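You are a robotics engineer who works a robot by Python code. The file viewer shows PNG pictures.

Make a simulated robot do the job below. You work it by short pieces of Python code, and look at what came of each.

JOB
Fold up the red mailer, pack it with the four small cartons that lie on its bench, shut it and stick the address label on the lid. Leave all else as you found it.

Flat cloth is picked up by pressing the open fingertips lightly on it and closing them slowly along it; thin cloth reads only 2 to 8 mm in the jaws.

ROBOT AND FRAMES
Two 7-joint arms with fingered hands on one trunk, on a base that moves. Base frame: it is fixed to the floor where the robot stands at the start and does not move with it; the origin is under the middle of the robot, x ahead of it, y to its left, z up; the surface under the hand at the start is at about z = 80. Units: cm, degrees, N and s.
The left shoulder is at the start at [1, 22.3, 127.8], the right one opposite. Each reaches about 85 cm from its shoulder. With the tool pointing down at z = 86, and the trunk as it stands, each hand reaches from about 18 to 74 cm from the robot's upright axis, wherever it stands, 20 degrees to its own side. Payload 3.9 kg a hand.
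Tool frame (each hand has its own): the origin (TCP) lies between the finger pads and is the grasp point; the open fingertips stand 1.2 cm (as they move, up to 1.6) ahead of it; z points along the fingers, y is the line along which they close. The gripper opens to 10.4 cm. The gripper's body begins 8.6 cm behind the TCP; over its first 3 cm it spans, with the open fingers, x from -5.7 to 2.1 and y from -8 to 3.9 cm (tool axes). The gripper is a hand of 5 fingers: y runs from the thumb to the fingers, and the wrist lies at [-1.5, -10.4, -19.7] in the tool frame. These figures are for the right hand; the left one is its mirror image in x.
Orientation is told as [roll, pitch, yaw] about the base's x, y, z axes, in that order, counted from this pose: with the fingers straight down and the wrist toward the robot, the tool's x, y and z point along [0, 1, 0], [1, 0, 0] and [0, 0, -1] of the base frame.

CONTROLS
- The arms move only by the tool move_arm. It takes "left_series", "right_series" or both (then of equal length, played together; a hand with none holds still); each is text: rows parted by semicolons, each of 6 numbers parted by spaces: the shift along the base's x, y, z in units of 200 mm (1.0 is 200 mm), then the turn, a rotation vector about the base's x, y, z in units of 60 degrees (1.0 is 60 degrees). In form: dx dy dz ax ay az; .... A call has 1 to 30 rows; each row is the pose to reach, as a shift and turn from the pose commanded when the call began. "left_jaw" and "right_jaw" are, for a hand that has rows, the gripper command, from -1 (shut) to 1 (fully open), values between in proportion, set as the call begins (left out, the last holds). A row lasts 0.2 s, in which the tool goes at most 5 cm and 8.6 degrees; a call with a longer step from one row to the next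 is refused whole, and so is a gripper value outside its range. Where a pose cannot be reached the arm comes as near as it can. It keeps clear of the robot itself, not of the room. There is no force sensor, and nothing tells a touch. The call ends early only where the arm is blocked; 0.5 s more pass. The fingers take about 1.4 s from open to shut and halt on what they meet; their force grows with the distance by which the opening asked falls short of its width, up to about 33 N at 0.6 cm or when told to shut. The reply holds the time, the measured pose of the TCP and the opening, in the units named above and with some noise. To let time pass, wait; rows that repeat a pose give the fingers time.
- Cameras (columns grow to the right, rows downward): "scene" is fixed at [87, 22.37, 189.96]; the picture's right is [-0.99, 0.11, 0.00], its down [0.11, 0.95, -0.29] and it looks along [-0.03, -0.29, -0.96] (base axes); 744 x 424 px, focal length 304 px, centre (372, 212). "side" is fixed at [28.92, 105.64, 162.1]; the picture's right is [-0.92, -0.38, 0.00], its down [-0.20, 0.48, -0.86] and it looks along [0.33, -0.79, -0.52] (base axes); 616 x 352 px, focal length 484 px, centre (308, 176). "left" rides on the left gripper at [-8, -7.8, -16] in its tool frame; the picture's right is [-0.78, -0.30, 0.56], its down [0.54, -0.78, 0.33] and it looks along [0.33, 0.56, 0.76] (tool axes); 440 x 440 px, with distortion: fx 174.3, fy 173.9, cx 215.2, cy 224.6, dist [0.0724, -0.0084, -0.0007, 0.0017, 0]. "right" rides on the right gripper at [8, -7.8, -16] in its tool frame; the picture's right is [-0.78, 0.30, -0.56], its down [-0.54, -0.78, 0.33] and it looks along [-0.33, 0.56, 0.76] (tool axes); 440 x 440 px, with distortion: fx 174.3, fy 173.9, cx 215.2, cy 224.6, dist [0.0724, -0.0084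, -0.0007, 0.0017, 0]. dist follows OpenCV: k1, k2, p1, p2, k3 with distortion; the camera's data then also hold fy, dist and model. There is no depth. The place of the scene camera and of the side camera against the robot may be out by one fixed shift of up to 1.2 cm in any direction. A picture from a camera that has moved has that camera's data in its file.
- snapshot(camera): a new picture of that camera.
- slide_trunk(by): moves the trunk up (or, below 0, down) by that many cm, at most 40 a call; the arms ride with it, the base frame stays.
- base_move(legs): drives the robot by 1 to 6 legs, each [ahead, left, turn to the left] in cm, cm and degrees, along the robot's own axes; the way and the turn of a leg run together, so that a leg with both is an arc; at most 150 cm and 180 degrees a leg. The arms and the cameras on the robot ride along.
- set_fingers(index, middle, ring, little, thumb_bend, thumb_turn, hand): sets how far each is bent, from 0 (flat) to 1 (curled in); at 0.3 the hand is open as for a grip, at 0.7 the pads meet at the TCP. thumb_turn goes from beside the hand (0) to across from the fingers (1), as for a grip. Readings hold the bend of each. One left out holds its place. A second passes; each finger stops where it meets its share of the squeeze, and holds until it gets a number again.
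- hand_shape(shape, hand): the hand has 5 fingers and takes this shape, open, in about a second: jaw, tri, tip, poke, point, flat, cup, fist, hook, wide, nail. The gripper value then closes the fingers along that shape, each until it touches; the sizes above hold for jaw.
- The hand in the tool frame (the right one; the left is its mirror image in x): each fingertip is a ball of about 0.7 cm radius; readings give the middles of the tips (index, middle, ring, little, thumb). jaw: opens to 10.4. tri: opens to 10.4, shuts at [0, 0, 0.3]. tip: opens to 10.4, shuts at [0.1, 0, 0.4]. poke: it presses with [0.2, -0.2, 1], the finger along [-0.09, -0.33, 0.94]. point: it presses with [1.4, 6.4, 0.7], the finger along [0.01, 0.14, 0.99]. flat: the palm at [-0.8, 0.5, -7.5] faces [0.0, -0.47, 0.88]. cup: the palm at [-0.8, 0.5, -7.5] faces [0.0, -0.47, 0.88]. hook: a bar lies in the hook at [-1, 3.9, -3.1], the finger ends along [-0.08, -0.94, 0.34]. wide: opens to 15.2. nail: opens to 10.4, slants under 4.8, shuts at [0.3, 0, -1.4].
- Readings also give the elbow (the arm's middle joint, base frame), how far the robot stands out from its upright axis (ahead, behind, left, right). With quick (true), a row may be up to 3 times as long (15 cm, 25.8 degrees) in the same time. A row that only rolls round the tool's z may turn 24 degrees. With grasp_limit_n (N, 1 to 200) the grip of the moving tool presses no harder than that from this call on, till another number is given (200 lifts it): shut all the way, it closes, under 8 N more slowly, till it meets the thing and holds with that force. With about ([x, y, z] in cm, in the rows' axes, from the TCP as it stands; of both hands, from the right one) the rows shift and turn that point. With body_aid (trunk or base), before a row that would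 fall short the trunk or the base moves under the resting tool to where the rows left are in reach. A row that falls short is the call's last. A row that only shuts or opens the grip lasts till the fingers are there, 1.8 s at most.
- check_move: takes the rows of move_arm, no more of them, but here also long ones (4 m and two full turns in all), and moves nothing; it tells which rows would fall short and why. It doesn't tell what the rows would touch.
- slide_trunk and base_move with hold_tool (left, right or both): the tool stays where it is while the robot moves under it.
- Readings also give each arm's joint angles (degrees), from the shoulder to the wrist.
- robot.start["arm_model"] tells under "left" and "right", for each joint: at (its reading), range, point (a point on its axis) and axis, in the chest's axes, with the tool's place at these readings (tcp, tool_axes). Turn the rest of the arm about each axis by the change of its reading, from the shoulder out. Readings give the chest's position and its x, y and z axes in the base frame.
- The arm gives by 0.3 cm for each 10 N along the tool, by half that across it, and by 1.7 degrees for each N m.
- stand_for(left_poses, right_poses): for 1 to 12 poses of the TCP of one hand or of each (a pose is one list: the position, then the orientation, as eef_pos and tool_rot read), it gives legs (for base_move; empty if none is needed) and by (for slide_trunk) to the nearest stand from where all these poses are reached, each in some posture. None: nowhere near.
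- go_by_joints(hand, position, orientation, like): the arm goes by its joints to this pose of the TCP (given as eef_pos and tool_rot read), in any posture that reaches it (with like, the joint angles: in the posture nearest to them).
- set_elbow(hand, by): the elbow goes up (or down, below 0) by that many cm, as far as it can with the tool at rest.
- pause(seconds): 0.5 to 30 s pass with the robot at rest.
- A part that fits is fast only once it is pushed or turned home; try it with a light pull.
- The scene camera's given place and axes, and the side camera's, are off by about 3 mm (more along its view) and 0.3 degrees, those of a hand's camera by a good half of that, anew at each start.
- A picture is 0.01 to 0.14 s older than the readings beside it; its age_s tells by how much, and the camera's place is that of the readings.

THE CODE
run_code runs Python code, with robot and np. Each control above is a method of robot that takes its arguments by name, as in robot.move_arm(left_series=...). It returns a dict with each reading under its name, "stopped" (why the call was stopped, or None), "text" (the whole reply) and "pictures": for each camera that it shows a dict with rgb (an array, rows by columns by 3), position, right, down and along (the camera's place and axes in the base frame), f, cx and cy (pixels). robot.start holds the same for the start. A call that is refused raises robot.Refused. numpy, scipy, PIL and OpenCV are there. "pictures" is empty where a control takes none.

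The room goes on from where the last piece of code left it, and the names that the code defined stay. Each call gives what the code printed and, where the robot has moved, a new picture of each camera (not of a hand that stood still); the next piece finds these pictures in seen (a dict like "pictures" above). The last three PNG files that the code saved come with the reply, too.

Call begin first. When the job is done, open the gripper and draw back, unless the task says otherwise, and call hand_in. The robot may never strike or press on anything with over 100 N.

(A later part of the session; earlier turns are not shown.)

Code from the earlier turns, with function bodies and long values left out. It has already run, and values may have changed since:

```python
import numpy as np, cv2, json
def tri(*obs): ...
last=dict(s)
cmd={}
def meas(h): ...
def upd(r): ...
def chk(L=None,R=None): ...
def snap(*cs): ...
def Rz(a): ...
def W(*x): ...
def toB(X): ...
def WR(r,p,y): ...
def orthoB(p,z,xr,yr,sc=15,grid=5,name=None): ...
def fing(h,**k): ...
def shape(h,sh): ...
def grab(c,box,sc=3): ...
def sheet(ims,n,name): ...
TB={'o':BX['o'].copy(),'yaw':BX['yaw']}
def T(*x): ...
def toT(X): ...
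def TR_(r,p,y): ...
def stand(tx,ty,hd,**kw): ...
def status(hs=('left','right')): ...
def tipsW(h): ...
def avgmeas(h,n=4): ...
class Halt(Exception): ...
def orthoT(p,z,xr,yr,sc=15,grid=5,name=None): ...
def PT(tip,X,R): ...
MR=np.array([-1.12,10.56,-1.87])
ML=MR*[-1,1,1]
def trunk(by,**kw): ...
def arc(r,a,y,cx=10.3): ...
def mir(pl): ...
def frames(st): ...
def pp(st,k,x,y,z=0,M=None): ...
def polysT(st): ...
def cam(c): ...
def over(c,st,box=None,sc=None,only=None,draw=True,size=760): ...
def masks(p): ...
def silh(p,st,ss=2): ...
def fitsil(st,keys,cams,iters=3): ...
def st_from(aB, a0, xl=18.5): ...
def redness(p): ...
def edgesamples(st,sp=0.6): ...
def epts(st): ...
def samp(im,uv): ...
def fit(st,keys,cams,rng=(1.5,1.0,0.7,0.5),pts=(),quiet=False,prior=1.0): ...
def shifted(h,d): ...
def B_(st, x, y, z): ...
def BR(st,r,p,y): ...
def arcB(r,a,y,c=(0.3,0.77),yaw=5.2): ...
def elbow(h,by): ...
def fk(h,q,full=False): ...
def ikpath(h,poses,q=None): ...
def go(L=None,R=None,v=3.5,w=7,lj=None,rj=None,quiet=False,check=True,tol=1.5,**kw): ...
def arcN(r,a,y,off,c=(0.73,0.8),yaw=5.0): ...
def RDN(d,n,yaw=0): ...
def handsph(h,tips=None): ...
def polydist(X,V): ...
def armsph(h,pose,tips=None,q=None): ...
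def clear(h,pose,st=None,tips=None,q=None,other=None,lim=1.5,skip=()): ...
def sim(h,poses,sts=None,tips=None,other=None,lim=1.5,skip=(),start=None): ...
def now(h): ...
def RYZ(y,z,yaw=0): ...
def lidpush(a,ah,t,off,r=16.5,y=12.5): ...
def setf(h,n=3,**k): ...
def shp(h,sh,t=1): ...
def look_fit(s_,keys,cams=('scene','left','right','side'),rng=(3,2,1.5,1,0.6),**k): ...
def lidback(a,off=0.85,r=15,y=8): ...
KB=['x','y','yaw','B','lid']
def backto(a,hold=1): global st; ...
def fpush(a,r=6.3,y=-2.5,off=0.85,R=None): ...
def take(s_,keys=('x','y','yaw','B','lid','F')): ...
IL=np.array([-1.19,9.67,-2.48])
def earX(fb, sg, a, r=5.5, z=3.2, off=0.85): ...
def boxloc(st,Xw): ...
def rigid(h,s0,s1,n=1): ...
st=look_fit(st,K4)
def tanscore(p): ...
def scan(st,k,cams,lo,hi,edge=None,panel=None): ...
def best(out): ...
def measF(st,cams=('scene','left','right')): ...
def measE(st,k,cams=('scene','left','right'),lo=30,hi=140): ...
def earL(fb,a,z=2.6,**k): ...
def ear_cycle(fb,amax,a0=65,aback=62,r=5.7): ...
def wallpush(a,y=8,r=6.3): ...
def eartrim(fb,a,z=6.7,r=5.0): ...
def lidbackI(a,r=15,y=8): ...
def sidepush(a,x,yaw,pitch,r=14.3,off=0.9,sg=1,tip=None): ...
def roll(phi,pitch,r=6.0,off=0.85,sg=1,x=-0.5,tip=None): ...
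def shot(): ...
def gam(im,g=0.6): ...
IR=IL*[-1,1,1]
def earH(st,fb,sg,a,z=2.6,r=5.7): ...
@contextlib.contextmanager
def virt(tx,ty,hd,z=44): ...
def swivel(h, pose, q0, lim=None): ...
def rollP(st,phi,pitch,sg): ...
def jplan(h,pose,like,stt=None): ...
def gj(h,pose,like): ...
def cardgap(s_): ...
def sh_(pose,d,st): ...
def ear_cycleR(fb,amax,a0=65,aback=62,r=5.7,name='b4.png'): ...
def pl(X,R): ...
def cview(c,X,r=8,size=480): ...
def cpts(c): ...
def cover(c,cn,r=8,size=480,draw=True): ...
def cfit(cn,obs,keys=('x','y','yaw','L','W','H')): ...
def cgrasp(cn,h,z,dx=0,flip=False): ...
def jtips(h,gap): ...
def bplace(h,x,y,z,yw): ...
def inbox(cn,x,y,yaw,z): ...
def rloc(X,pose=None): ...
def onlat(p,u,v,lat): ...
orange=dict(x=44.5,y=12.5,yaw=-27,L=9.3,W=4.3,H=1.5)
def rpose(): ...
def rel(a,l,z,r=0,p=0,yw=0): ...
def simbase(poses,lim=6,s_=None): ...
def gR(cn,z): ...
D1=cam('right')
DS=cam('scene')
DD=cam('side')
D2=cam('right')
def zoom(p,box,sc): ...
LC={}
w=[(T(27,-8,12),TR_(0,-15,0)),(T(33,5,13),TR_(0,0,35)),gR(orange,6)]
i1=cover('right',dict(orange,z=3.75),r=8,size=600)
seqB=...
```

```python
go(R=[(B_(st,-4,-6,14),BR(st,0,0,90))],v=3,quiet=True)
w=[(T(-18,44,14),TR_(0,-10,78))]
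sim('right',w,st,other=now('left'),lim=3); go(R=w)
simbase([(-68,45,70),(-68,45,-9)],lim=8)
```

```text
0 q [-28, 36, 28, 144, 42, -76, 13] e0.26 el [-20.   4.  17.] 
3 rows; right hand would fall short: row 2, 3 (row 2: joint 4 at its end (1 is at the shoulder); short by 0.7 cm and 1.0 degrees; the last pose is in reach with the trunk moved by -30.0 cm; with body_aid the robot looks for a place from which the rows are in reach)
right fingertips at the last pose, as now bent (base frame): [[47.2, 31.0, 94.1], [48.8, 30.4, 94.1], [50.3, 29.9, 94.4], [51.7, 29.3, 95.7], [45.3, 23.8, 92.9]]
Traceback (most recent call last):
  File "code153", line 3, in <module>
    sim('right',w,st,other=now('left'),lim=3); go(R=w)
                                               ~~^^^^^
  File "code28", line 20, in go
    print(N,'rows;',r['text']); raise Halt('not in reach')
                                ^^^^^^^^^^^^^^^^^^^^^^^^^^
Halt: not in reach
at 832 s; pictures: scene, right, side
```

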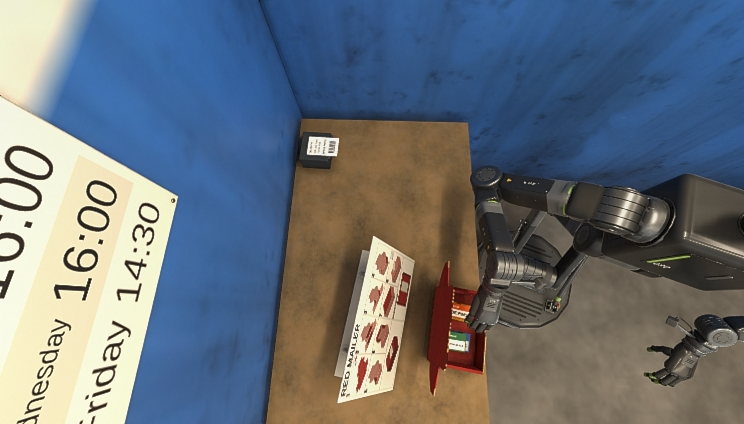

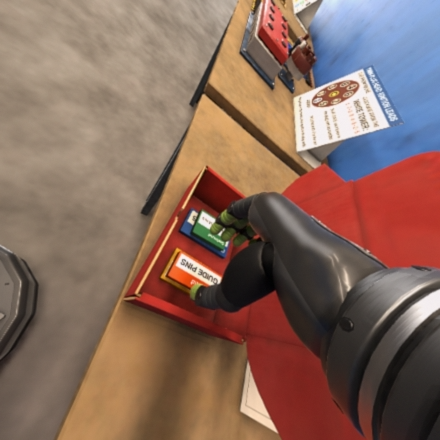

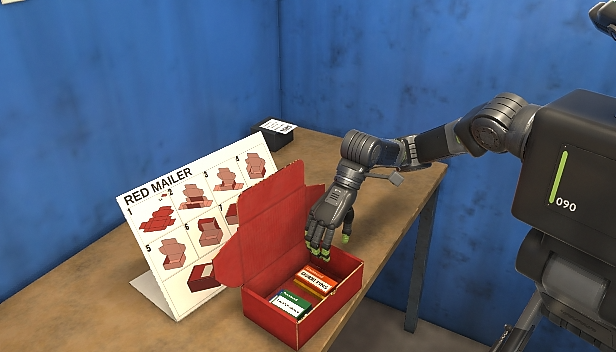

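```python
trunk(4)
simbase([(-74,40,70),(-74,48,70),(-74,48,-9)],lim=8)
```

```text
trunk None [5.12, 13.03, 124.11] [-35.4, 3.7] [[0.464, 0.8858, -0.0053], [-0.8858, 0.464, 0.0002], [0.0027, 0.0046, 1.0]]
left T [-72.7   60.41  -2.1 ] rot [ -0.2 -10.1  65. ] err [0. 0. 0.] 0.0 gap 7.62 elbowT [-105.   36.   27.] q [-35, 55, -21, 128, -19, -40, 67]
right T [-8.9  44.63 17.76] rot [ 0.   0.1 80.5] err [0. 0. 0.] 0.0 gap 6.0 elbowT [-12.   6.  25.] q [-20, 52, 31, 131, 60, -79, 7]
-62 31 70 []
-68 36 70 []
-74 40 70 []
-74 43 70 []
-74 45 70 []
-74 48 70 []
-74 48 44 []
-74 48 18 []
-74 48 -9 []
at 833 s; pictures: scene, right, left, side
```

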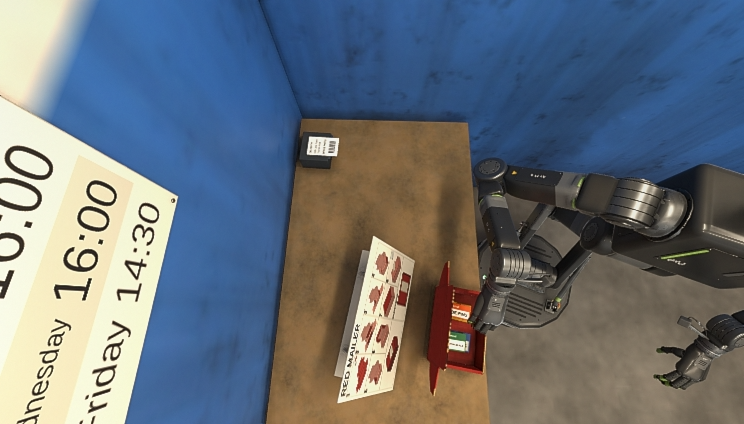

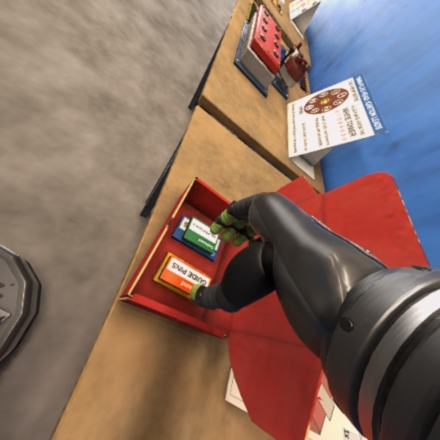

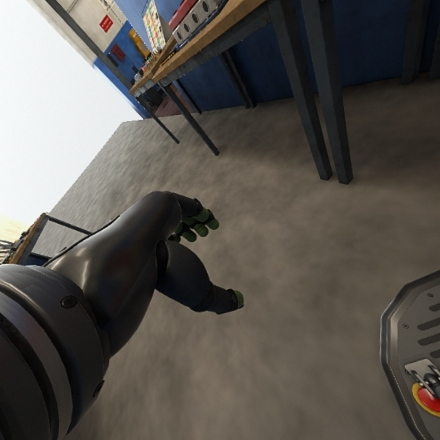

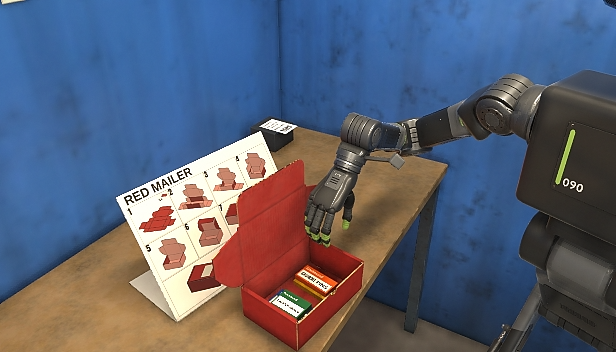

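```python
stand(-74,48,70); stand(-74,48,-9); status()
take(look_fit(st,KB),KB)
shape('right','point'); setf('right',n=4,index=0); shp('left','flat')
TPI={'right':np.array(last['right_fingertips'])}; TPI['left']=TPI['right']*[-1,1,1]; TFL={'left':np.array(last['left_fingertips'])}; TFL['right']=TFL['left']*[-1,1,1]
def lidpt(s_,s,y,n):   # point at s above the lid hinge, lateral y, n toward the inside (front), in box frame
    b=np.radians(s_['B']); a=np.radians(s_['B']+s_['lid']); H=np.array([7.65+8.25*np.cos(b),0,0.15+8.25*np.sin(b)])
    return H+s*np.array([np.cos(a),0,np.sin(a)])+n*np.array([-np.sin(a),0,np.cos(a)])+[0,y,0]
def wingH(s_,sg,a,s=6.6,r=5.6,off=0.85,yaw=85,pitch=0):
    c,si=np.cos(np.radians(a)),np.sin(np.radians(a))
    X=lidpt(s_,s,sg*(10.8+r*c+off*si),r*si-off*c)
    return PT(IL if sg>0 else IR,B_(s_,*X),BR(s_,0,pitch,-sg*yaw))
def pinP(h,z,x=0.5,y=4,yaw=-15,pitch=33):
    sg=1 if h=='left' else -1
    return PT(ML if h=='left' else MR,B_(st,x,sg*y,z),BR(st,0,pitch,sg*yaw))
As=[-12,0,30,60,90,120]
with virt(-45,56,-9,44):
    qs={}
    for h,q0 in(('left',[70,30,-95,100,60,-60,30]),('right',[30,35,-25,90,60,-70,-30])):
        o='right' if h=='left' else 'left'; sg=1 if h=='left' else -1
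        q=ikpath(h,[pinP(h,4)]*10,[70,30,-95,100,60,-60,30])[-1]; print(h,'pin',q[0].round(),q[2],clear(h,pinP(h,4),st,TFL[h],q[0],lim=2)); qs[h]=armsph(h,pinP(h,4),TFL[h],q[0])
    for h in('right','left'):
        o='right' if h=='left' else 'left'; sg=1 if h=='left' else -1; q=np.array([40,45,-45,90,70,-65,-30.])
        for a in As:
            p=wingH(st,sg,a); q,pts,e=ikpath(h,[p]*6,q)[-1]; print(h,a,q.round().astype(int).tolist(),'%.2f'%e,clear(h,p,dict(st,**{'wL' if sg>0 else 'wR':max(a,0)}),TPI[h],q,qs[o],lim=1.5))
```

```text
stop None robot at T [-73.22  47.53] 70.2 out [39.6, 33.3, 56.6, 56.3]
stop None robot at T [-74.85  48.43] -8.899999999999999 out [39.6, 33.3, 56.7, 56.1]
left T [-44.65  70.84  -2.1 ] rot [ -0.1 -10.2 -14.3] err [0. 0. 0.] 0.0 gap 7.62 elbowT [-75.  98.  27.] q [-34, 55, -21, 128, -19, -40, 67]
right T [-48.46   5.33  17.84] rot [0.2 0.1 1.2] err [0. 0. 0.] 0.0 gap 6.0 elbowT [-86.   1.  25.] q [-20, 52, 31, 131, 60, -79, 7]
fit n [252, 128, 112, 341] rms 0.83 x=-4.2(0.0) y=49.9(0.0) yaw=-9.3(0.1) B=86.1(0.4) lid=2.8(0.5)
right [0.0, 1.0, 0.99, 0.98, 0.99, 0.87] [[1.17, 9.69, -2.6], [-1.01, -0.66, -5.76], [-2.41, -0.97, -6.15], [-3.63, -1.1, -6.41], [1.74, 3.14, -2.65]]
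left flat [0.01, 0.0, 0.0, 0.01, 0.7, 0.0] [[-1.24, 9.59, -2.52], [1.04, 10.64, -1.99], [3.34, 9.65, -2.36], [5.51, 7.46, -3.58], [-3.98, 5.69, -4.68]]
left pin [ 70.  29. -92. 110.  65. -84.  68.] 8.099314939735466e-05 pL:lit2 1.7,litT 2.0 | iL:litT 1.7,lit2 1.7
right pin [ 69.  28. -92. 110.  65. -84.  69.] 9.359462822868903e-05 pR:lit2 1.7,litT 2.0 | iR:litT 1.7,lit2 1.7
right -12 [56, 41, -48, 67, 95, -82, -70] 0.00 wR:idx2 1.0,idxT 1.1,idx1 1.4
right 0 [54, 43, -48, 71, 95, -81, -69] 0.00 wR:idx2 -0.1,idxT -0.0,idx1 1.1
right 30 [50, 47, -47, 80, 96, -79, -65] 0.00 wR:idxT 0.0,idx2 0.5
right 60 [47, 49, -47, 88, 95, -77, -60] 0.00 wR:idxT 0.1,idx2 1.0
right 90 [47, 49, -48, 93, 93, -75, -55] 0.00 wR:idxT 0.1,idx2 1.1
right 120 [48, 45, -49, 93, 91, -74, -51] 0.00 wR:idxT 0.1,idx2 1.0
left -12 [56, 41, -49, 66, 95, -82, -72] 0.00 wL:idx2 1.0,idxT 1.1,idx1 1.4
left 0 [55, 43, -48, 69, 96, -82, -71] 0.00 wL:idx2 -0.1,idxT -0.0,idx1 1.1
left 30 [51, 47, -47, 79, 96, -80, -67] 0.00 wL:idxT 0.0,idx2 0.5
left 60 [48, 50, -47, 87, 96, -77, -62] 0.00 wL:idxT 0.1,idx2 1.0
left 90 [47, 49, -48, 91, 94, -76, -57] 0.00 wL:idxT 0.1,idx2 1.1
left 120 [48, 46, -50, 92, 92, -75, -53] 0.00 wL:idxT 0.1,idx2 1.0
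at 845 s; pictures: scene, right, left, side
```

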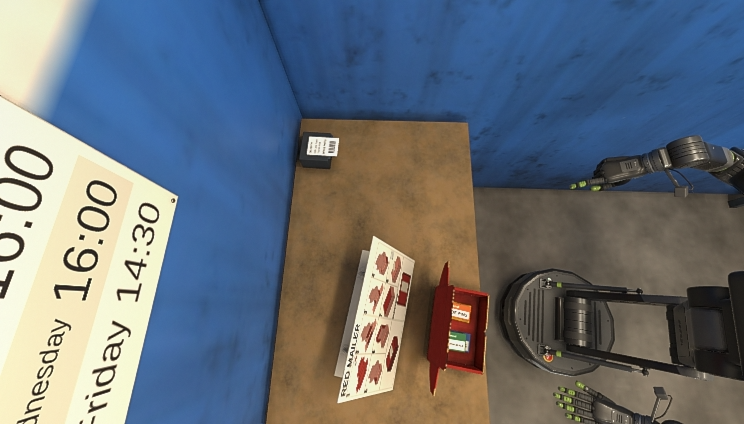

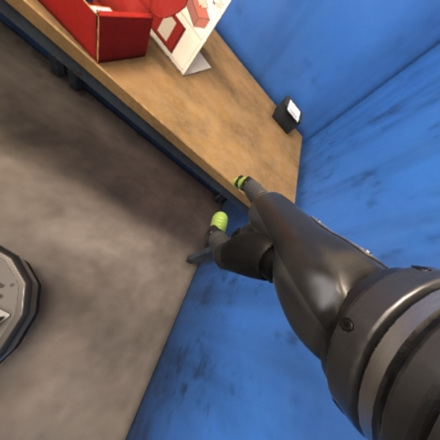

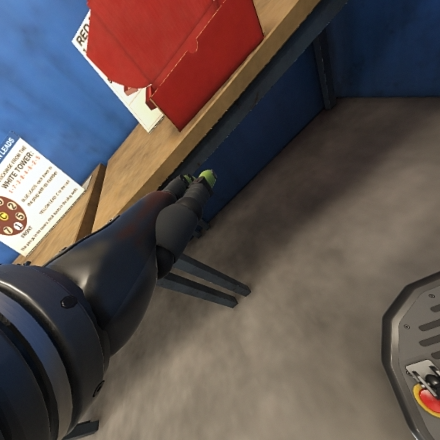

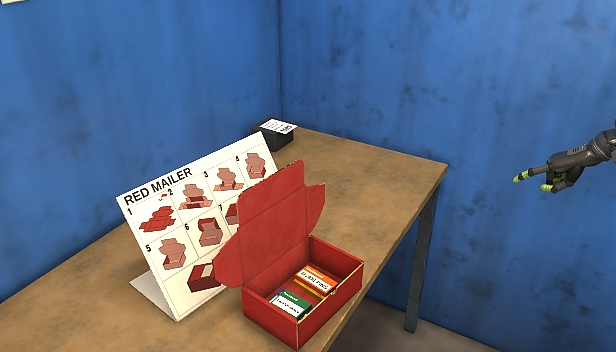

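```python
x,y,h=rpose(); dT=np.array([x+45,y-56,0])
def off(p,d): return (p[0]+Rz(TB['yaw'])@np.array(d,float),p[1])
Lpre=PT(ML,B_(st,-1,5,15),BR(st,0,22,-15)); Rpre=PT(IR,B_(st,5,-24,15),BR(st,0,0,75))
wl=[rel(34,18,8,0,0,-15),off(Lpre,dT)]; wr=[rel(36,-35,16,0,0,40),off(Rpre,dT)]
sim('left',wl,st); sim('right',wr,st); chk(L=wl,R=wr)
```

```text
0 q [10, 49, -37, 135, 21, -75, 42] e0.00 el [-61.  93.  22.] 
1 q [46, 25, -54, 130, 49, -115, 62] e0.05 el [-46.  79.  24.] 
0 q [-7, 60, 13, 119, 77, -72, -21] e0.00 el [-82.  -2.  28.] 
1 q [31, 50, -19, 86, 87, -87, -62] e0.00 el [-68.  -0.  26.] 
every row is in reach
left fingertips at the last pose, as now bent (base frame): [[29.2, 31.3, 96.0], [31.0, 32.9, 95.1], [31.6, 35.1, 95.7], [31.4, 37.8, 97.8], [25.3, 30.4, 99.5]]
right fingertips at the last pose, as now bent (base frame): [[28.1, 3.4, 95.0], [24.5, -6.5, 98.3], [25.6, -7.4, 98.7], [26.5, -8.2, 99.0], [24.2, -1.8, 95.2]]
at 845 s; pictures: scene, side
```

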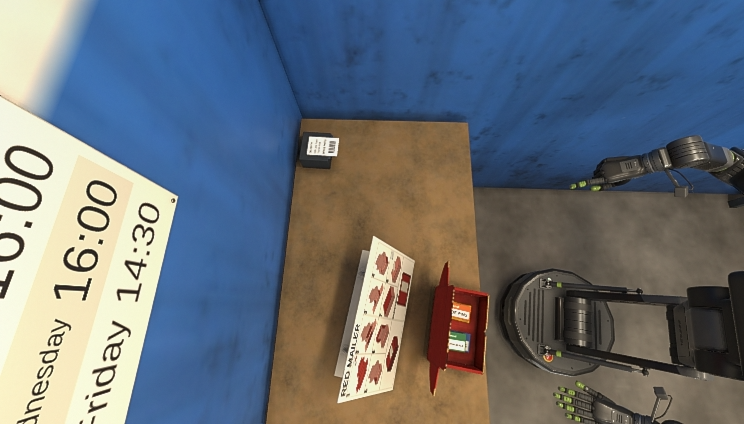

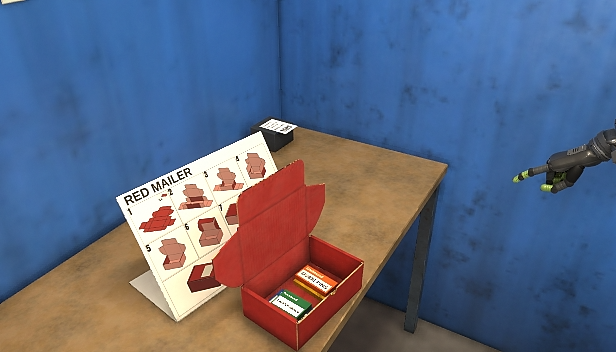

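```python
go(L=wl[0],R=wr[0],quiet=True); elbow('left',12); go(L=wl[1],R=wr[1])
simbase([(-45,56,rpose()[2])],lim=5)
```

```text
elbow None []
left T [-38.39  60.81   7.91] rot [  0.    0.2 -24. ] err [ 0.08 -0.14 -0.09] 0.2 gap 9.6 elbowT [-52.  96.  34.] q [52, 62, -87, 135, 20, -65, 70]
left T [-44.04  50.64  17.12] rot [ -0.2  22.1 -24. ] err [ 0.17 -0.13 -0.1 ] 0.4 gap 9.6 elbowT [-41.  82.  34.] q [70, 34, -79, 131, 62, -97, 77]
right T [-35.87   8.55  12.56] rot [ 0.2 -0.2 65.6] err [-0.01 -0.03  0.04] 0.3 gap 5.09 elbowT [-68.  -0.  26.] q [30, 49, -17, 87, 86, -88, -62]
-65 51 -9 []
-55 53 -9 []
-45 56 -9 []
at 851 s; pictures: scene, right, left, side
```

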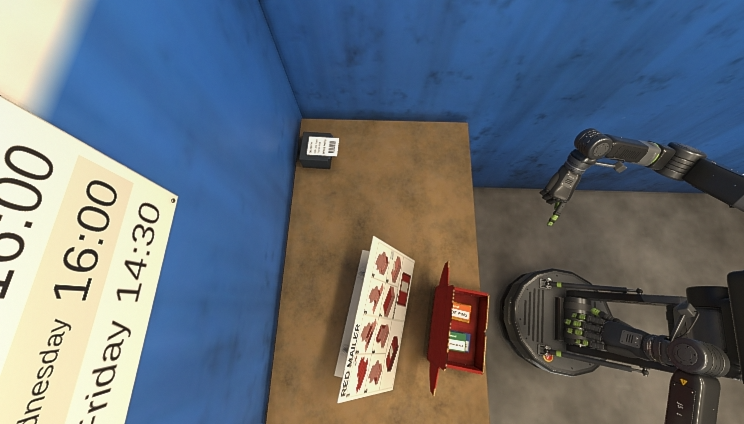

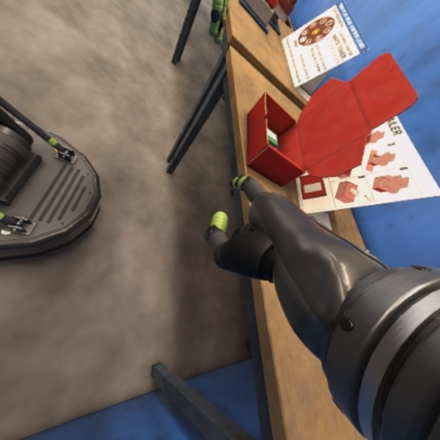

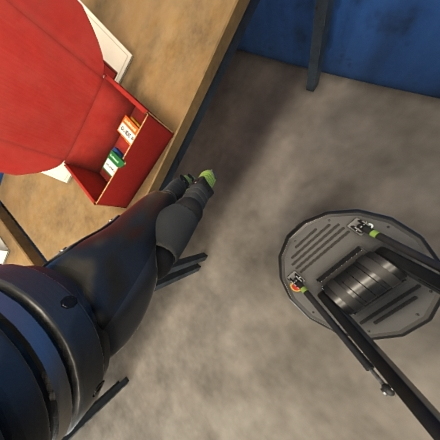

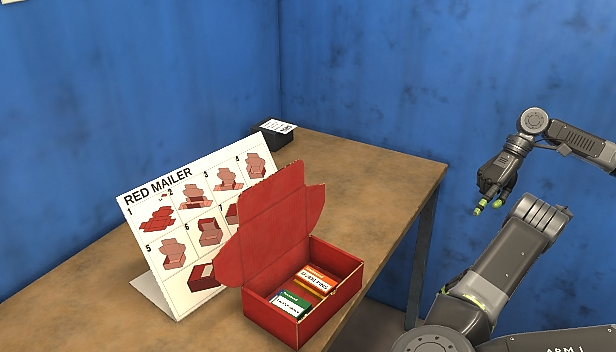

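```python
stand(-45,56,rpose()[2])
take(look_fit(st,KB),KB)
wl=[pinP('left',10,x=-0.3),pinP('left',4.3,x=-0.3)]
wr=[PT(IR,B_(st,11,-22,15),BR(st,0,0,85)),wingH(st,-1,-14)]
sim('left',wl,st,other=now('right')); sim('right',wr,st,other=now('left'))
go(L=wl,v=2,quiet=True); go(L=pinP('left',2.5,x=-0.7),v=0.5,tol=3)
go(R=wr,v=2)
take(look_fit(st,KB),KB)
sheet([over(c,st,size=500) for c in('right','scene','side')],3,'e1.png')
```

```text
stop None robot at T [-44.5   55.43] -9.2 out [51.1, 33.2, 45.8, 54.0]
fit n [233, 220, 280, 88] rms 0.80 x=-4.3(0.0) y=50.0(0.0) yaw=-9.1(0.1) B=86.1(0.4) lid=2.6(0.6)
0 q [68, 30, -80, 118, 68, -96, 70] e0.00 el [-11.  88.  33.] 
1 q [63, 30, -85, 114, 61, -90, 68] e0.00 el [-12.  88.  31.] 
0 q [50, 37, -27, 61, 82, -95, -78] e0.00 el [-29.  11.  28.] 
1 q [48, 34, -29, 69, 80, -92, -69] e0.00 el [-28.  13.  26.] wR:idx2 1.2,idxT 1.3
left T [-14.02  56.91   7.18] rot [  0.1  31.8 -24. ] err [-0.2  -0.15  0.5 ] 1.2 gap 9.6 elbowT [-12.  88.  30.] q [61, 30, -85, 115, 58, -90, 68]
right T [ 2.49 22.91 12.36] rot [ 0.  0. 76.] err [ 0.08  0.07 -0.09] 0.1 gap 5.09 elbowT [-28.  13.  26.] q [48, 33, -28, 69, 80, -92, -70]
fit n [238, 188, 191, 115] rms 0.81 x=-4.3(0.0) y=50.1(0.0) yaw=-8.8(0.1) B=86.5(0.3) lid=2.0(0.5)
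at 859 s; pictures: scene, right, left, side, e1.png
```

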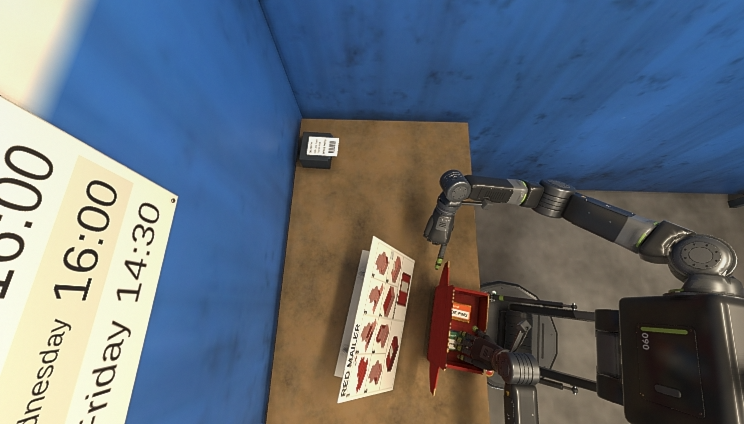

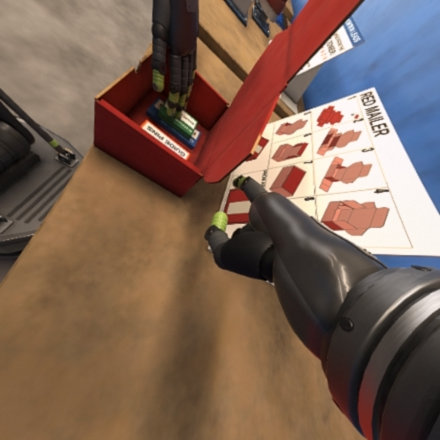

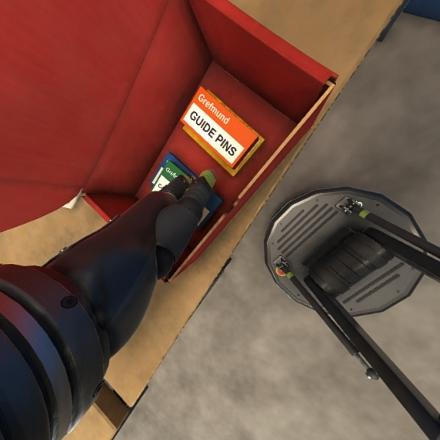

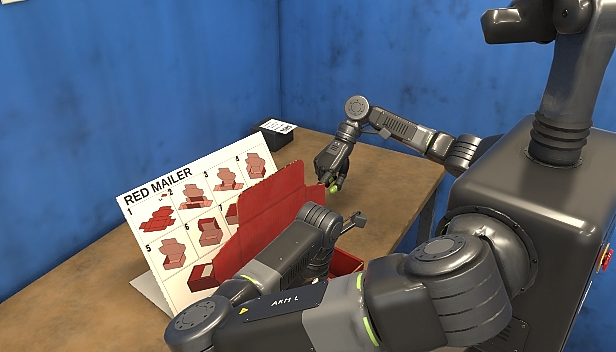

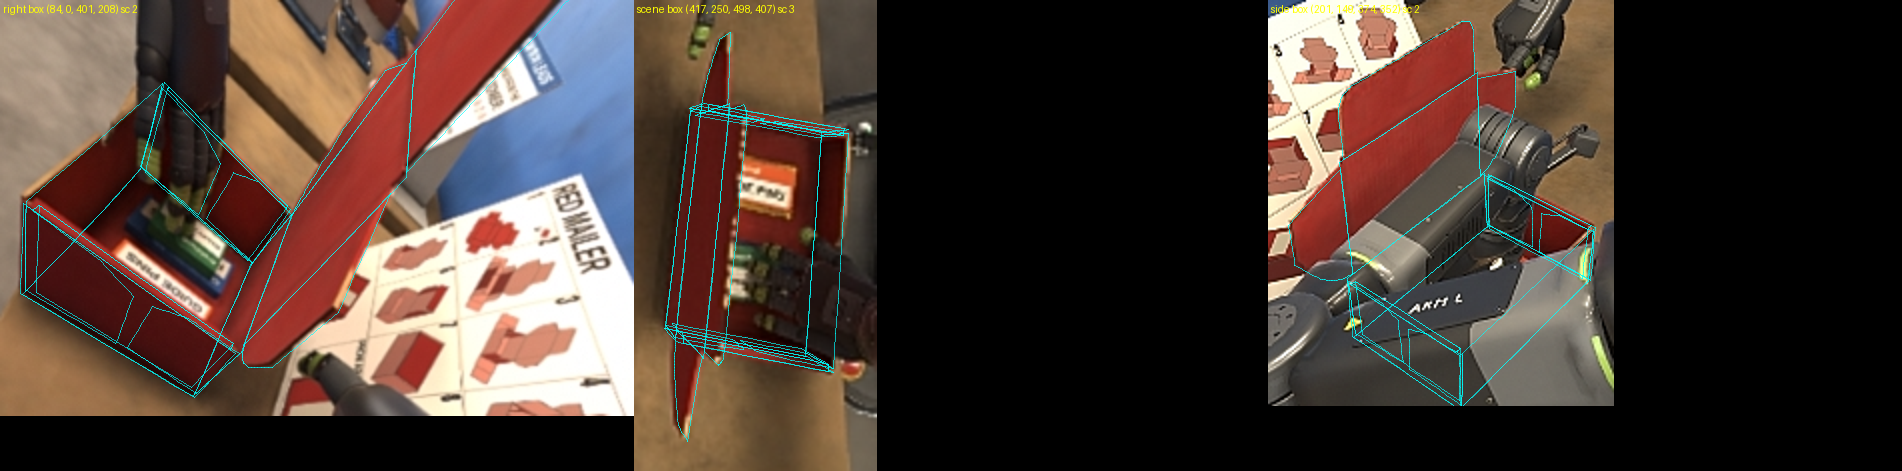

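```python
go(L=pinP('left',2.0,x=-0.9),v=0.5,tol=3)
nom=dict(st)
go(R=[wingH(nom,-1,a) for a in (0,13,26,40)],v=0.8,quiet=True)
s_=look_fit(dict(st,wR=25,lid=st['lid']+8),KB+['wR'],rng=(4,3,2,1.5,1,0.6))
status()
sheet([over(c,s_,size=500) for c in('right','scene','left')],3,'e2.png')
```

```text
left T [-13.94  56.87   6.93] rot [  0.2  30.3 -23.9] err [ 0.13 -0.23  0.75] 2.7 gap 9.6 elbowT [-13.  88.  30.] q [60, 31, -86, 116, 56, -89, 69]
fit n [174, 182, 182, 111] rms 0.74 x=-4.4(0.0) y=50.1(0.0) yaw=-8.6(0.1) B=90.4(0.4) lid=10.7(0.6) wR=14.2(0.6)
left T [-13.9   56.88   6.98] rot [  0.1  30.2 -23.8] err [ 0.17 -0.23  0.8 ] 2.8 gap 9.6 elbowT [-13.  88.  30.] q [60, 31, -86, 116, 56, -89, 69]
right T [-2.46 24.21 12.75] rot [ 0.1 -0.1 75.9] err [0.09 0.11 0.17] 0.3 gap 5.08 elbowT [-33.  11.  24.] q [39, 38, -25, 85, 82, -91, -62]
at 863 s; pictures: scene, right, side, e2.png
```

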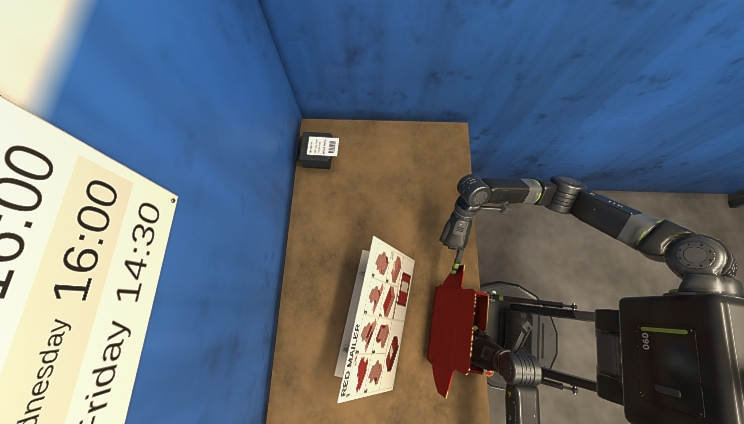

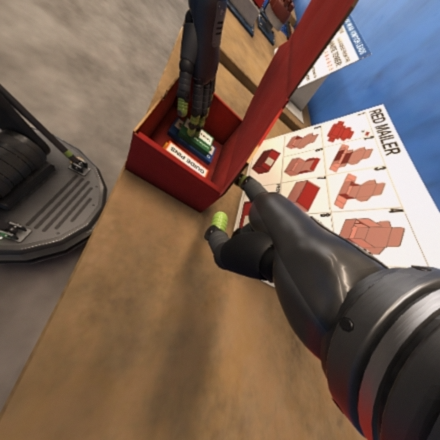

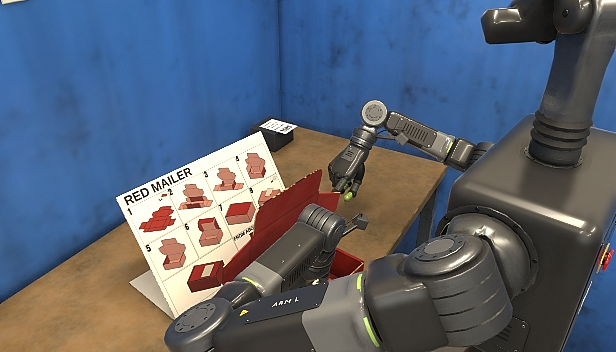

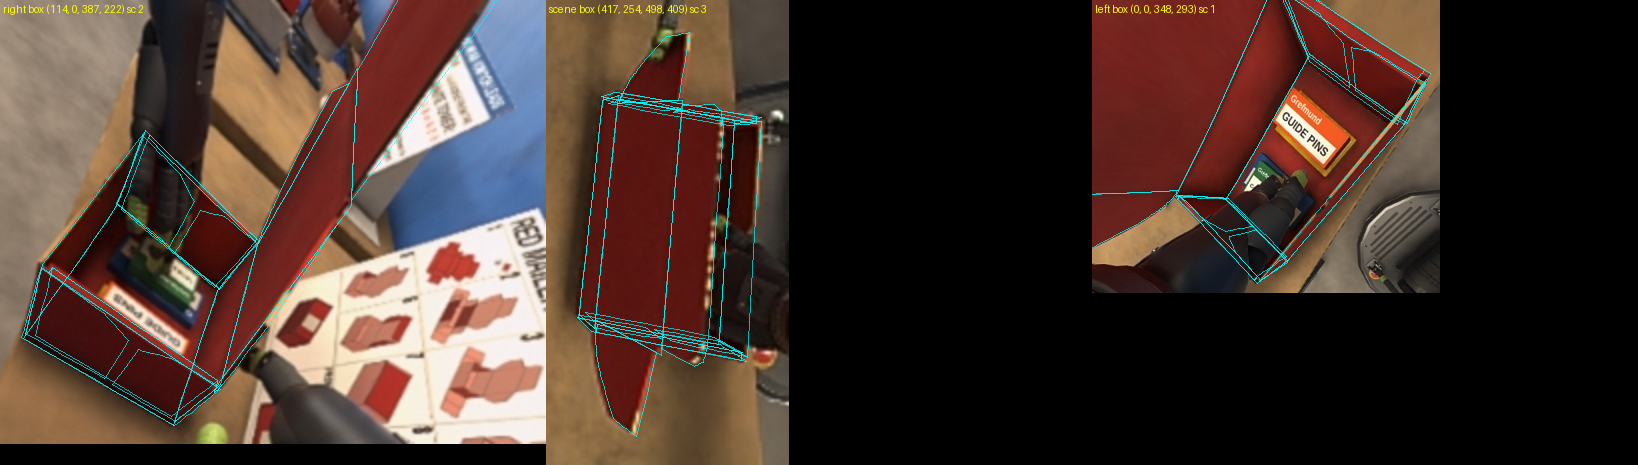

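```python
def wstep(s_,sg,dw,r=5.7,dl=0):
    k='wL' if sg>0 else 'wR'; h='L' if sg>0 else 'R'; w0=s_.get(k,0); tg=dict(s_,lid=s_['lid']+dl)
    go(**{h:[wingH(tg,sg,w0+dw,r=r)]},v=0.7,quiet=True)
    o=look_fit(dict(s_,**{k:w0+dw*0.8,'lid':tg['lid']}),KB+[k],rng=(3,2,1.5,1,0.6))
    X=boxloc(o,tipsW('left' if sg>0 else 'right')[0]); H=lidpt(o,0,0,0); a=np.radians(o['B']+o['lid']); d=X-H
    s=d@[np.cos(a),0,np.sin(a)]; n=d@[-np.sin(a),0,np.cos(a)]; u=sg*X[1]-10.8; print('   tip s %.1f r %.1f ang %.0f'%(s,np.hypot(u,n),np.degrees(np.arctan2(n,u)+np.arcsin(0.85/np.hypot(u,n)))))
    return o
for i in range(3): s_=wstep(s_,-1,17,dl=2 if i<2 else 0)
sheet([over(c,s_,size=500) for c in('right','scene','left')],3,'e3.png')
```

```text
fit n [159, 182, 197, 106] rms 0.75 x=-4.5(0.0) y=50.1(0.0) yaw=-9.0(0.1) B=92.2(0.3) lid=12.8(0.5) wR=17.3(0.8)
   tip s 6.9 r 5.3 ang 21
fit n [171, 185, 220, 109] rms 0.80 x=-4.4(0.0) y=50.0(0.0) yaw=-9.0(0.1) B=90.6(0.4) lid=15.1(0.5) wR=33.6(0.8)
   tip s 6.4 r 6.2 ang 37
fit n [171, 183, 200, 101] rms 0.80 x=-4.5(0.0) y=50.1(0.0) yaw=-9.1(0.1) B=91.2(0.4) lid=12.9(0.6) wR=48.0(0.9)
   tip s 6.5 r 5.9 ang 50
at 866 s; pictures: scene, right, side, e3.png
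```

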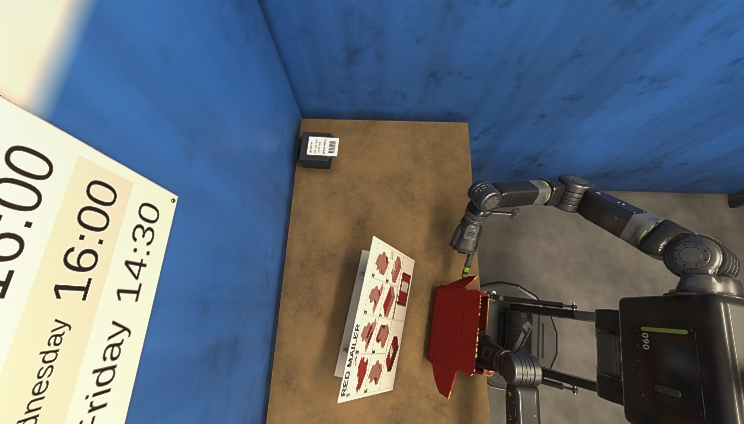

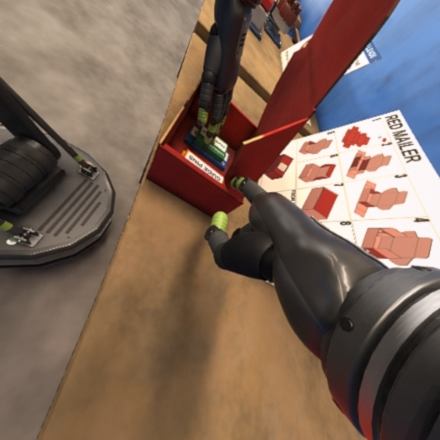

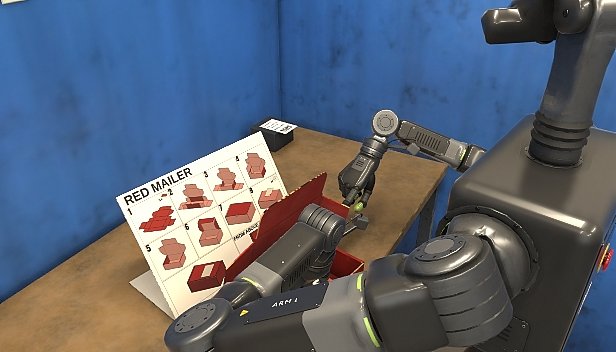

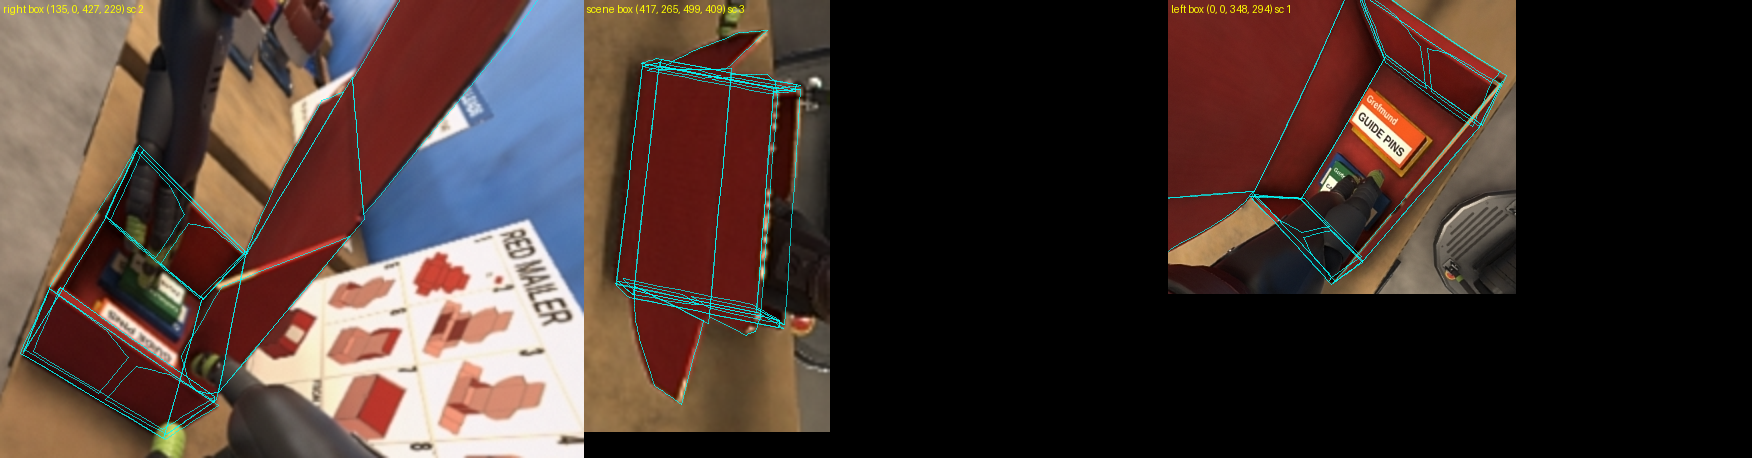

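```python
for i in range(3): s_=wstep(s_,-1,17,dl=-3,r=5.6)
print(clear('right',wingH(s_,-1,120),None,None,last['right_joint angles'],now('left')),clear('left',meas('left'),dict(s_,wR=120),None,last['left_joint angles'],lim=3,skip=('base',)))
sheet([over(c,s_,size=500) for c in('right','scene','left')],3,'e4.png')
```

```text
fit n [168, 185, 204, 110] rms 0.76 x=-4.5(0.0) y=50.1(0.0) yaw=-9.2(0.1) B=91.6(0.4) lid=7.9(0.6) wR=64.5(1.0)
   tip s 6.4 r 6.1 ang 64
fit n [167, 213, 105] rms 0.70 x=-4.3(0.0) y=50.0(0.0) yaw=-9.6(0.1) B=92.4(0.5) lid=0.9(0.8) wR=77.2(2.2)
   tip s 6.2 r 5.5 ang 81
fit n [198, 217, 106] rms 0.81 x=-4.3(0.0) y=50.1(0.0) yaw=-9.6(0.1) B=92.6(0.5) lid=-0.9(0.7) wR=90.0(1.0)
   tip s 6.4 r 5.7 ang 91
 table:midT 2.6 | F:th2 2.1,idx1 2.3,thT 2.5 | eFL:litT 2.4,lit2 2.4,lit1 2.6 | eBL:litT 2.7 | sL:lit2 2.6,lit1 2.7,litT 2.7 | pL:lit2 2.0,lit1 2.0,litT 2.6 | iL:lit2 2.0,litT 2.0,lit1 2.0
at 870 s; pictures: scene, right, side, e4.png
```

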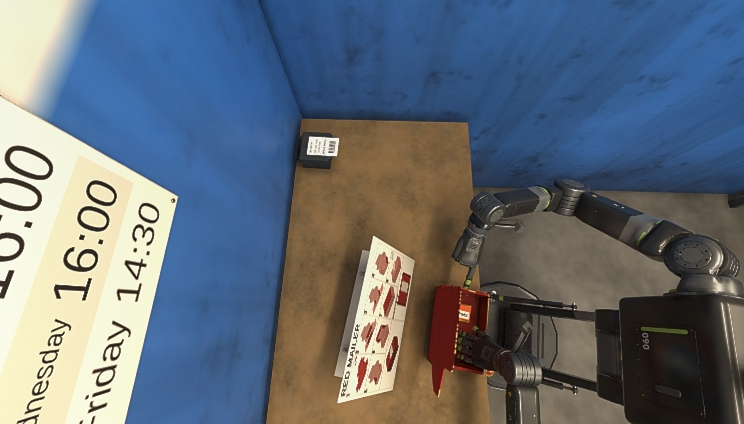

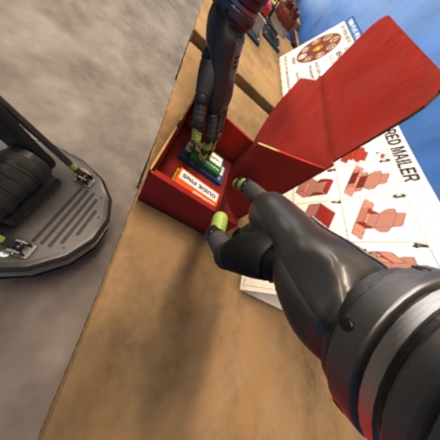

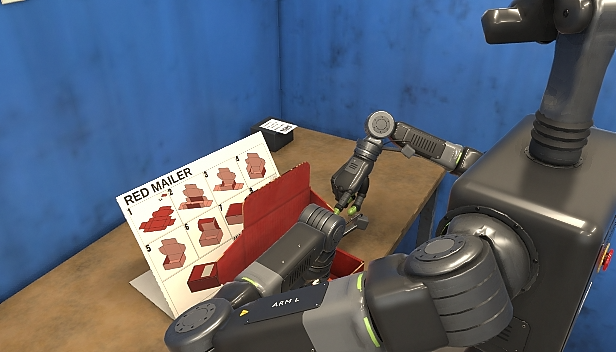

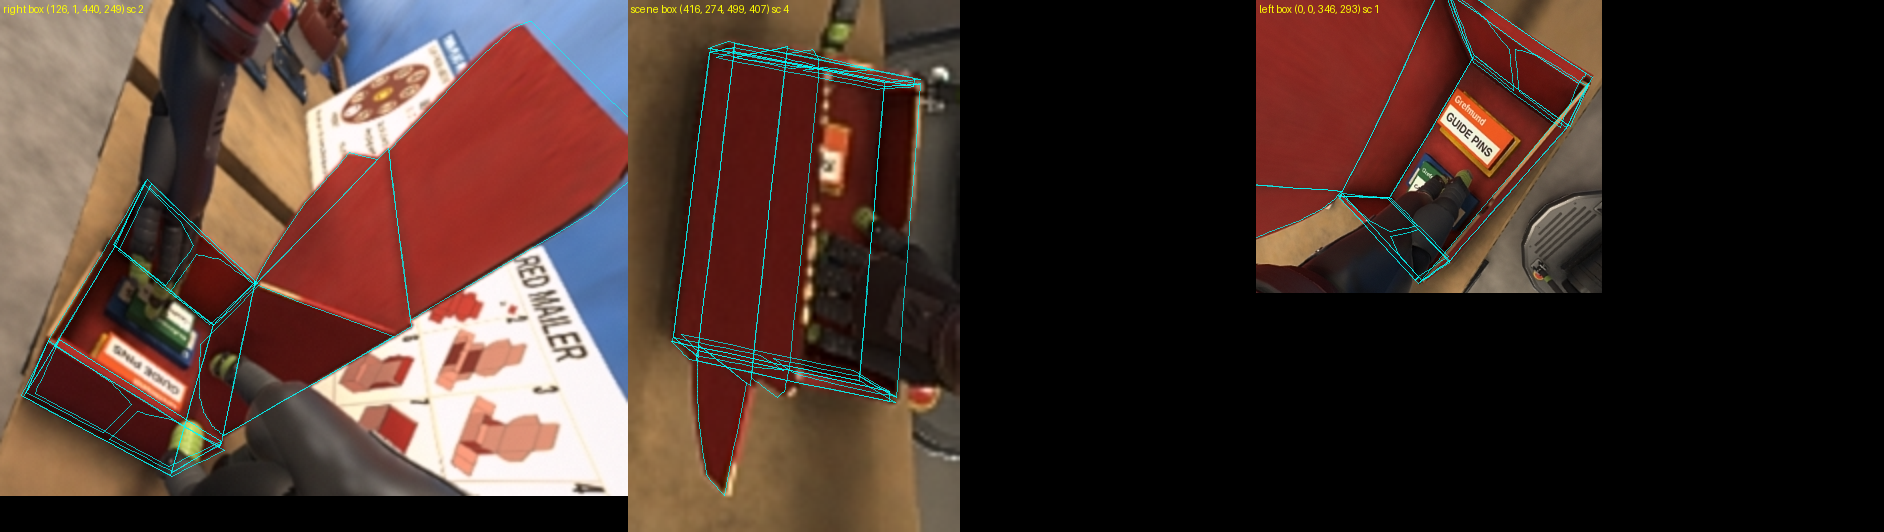

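```python
s_=wstep(s_,-1,16,dl=-1,r=5.6)
s_=wstep(s_,-1,121-s_['wR'],dl=-1,r=5.6)
i1=over('right',s_,size=500); smax=dict(s_)
go(R=[wingH(s_,-1,a) for a in np.linspace(s_['wR'],60,5)[1:]],v=1.2,quiet=True)
s_=look_fit(dict(s_,wR=87),KB+['wR'],rng=(3,2,1.5,1,0.6))
sheet([i1]+[over(c,s_,size=500) for c in('right','scene')],3,'e5.png')
```

```text
fit n [176, 1, 195, 109] rms 0.72 x=-4.2(0.0) y=50.0(0.0) yaw=-9.6(0.1) B=92.8(0.5) lid=-0.2(0.7) wR=100.5(3.0)
   tip s 6.5 r 5.7 ang 103
fit n [194, 180, 110] rms 0.79 x=-4.4(0.0) y=50.0(0.0) yaw=-9.6(0.2) B=91.6(0.9) lid=-2.7(1.3) wR=123.8(3.3)
   tip s 6.8 r 5.8 ang 122
fit n [172, 202, 110] rms 0.72 x=-4.3(0.0) y=50.1(0.0) yaw=-9.5(0.1) B=91.8(0.5) lid=0.2(0.7) wR=78.6(1.7)
at 876 s; pictures: scene, right, side, e5.png
```

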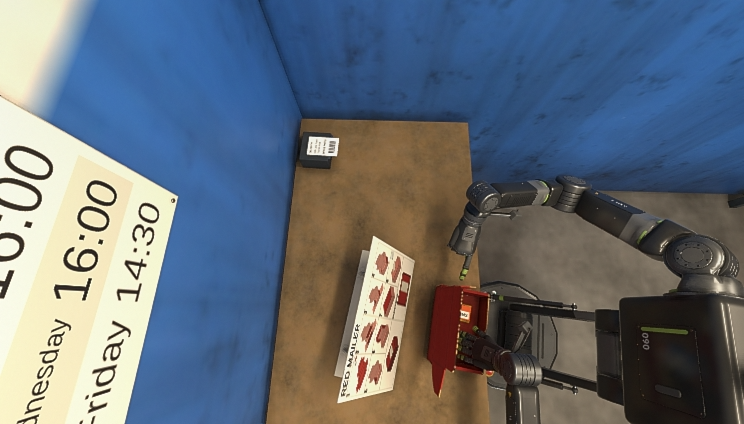

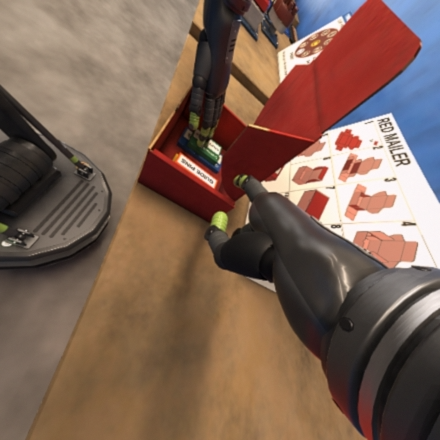

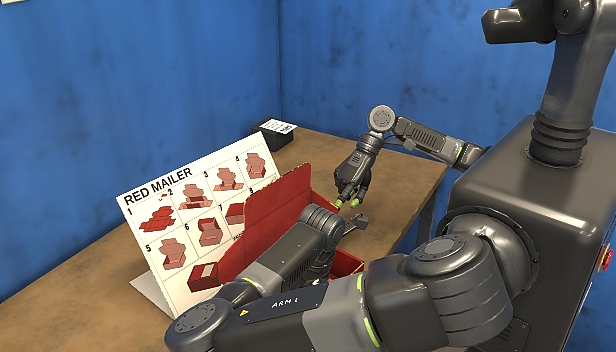

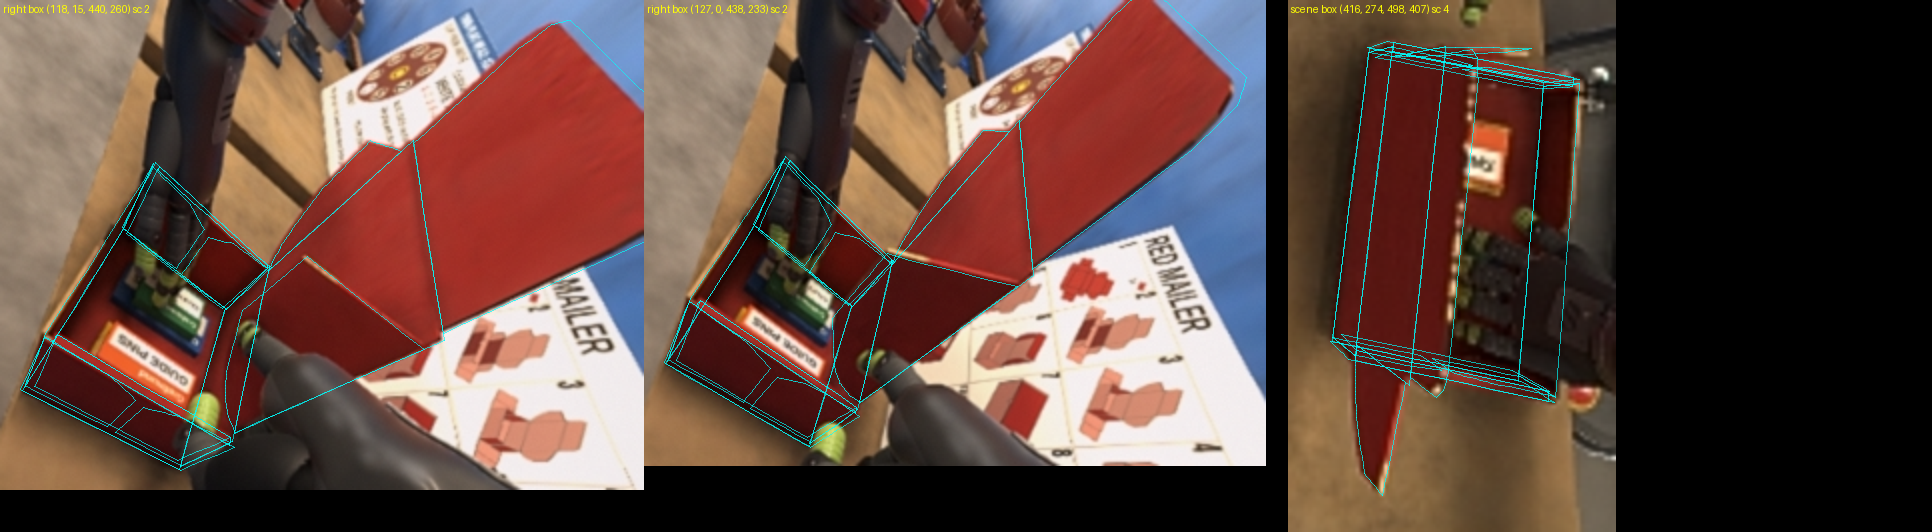

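```python
tg=dict(s_,lid=s_['lid']-1.5)
go(R=[wingH(s_,-1,a) for a in (75,90,105)]+[wingH(tg,-1,120),wingH(tg,-1,133)],v=0.8,quiet=True); upd(robot.pause(seconds=0.5))
o=look_fit(dict(tg,wR=132),KB+['wR'],rng=(3,2,1.5,1,0.6)); i1=over('right',o,size=500)
go(R=[wingH(s_,-1,a) for a in np.linspace(133,65,5)[1:]],v=1.2,quiet=True)
s_=look_fit(dict(s_,wR=88),KB+['wR'],rng=(3,2,1.5,1,0.6))
sheet([i1]+[over(c,s_,size=500) for c in('right','scene')],3,'e6.png')
```

```text
fit n [181, 163, 116] rms 0.69 x=-4.2(0.0) y=50.1(0.0) yaw=-9.5(0.1) B=92.3(0.6) lid=-2.6(0.9) wR=136.2(3.1)
fit n [203, 223, 103] rms 0.80 x=-4.4(0.0) y=50.1(0.0) yaw=-9.6(0.1) B=91.5(0.5) lid=0.5(0.7) wR=91.5(1.3)
at 881 s; pictures: scene, right, side, e6.png
```

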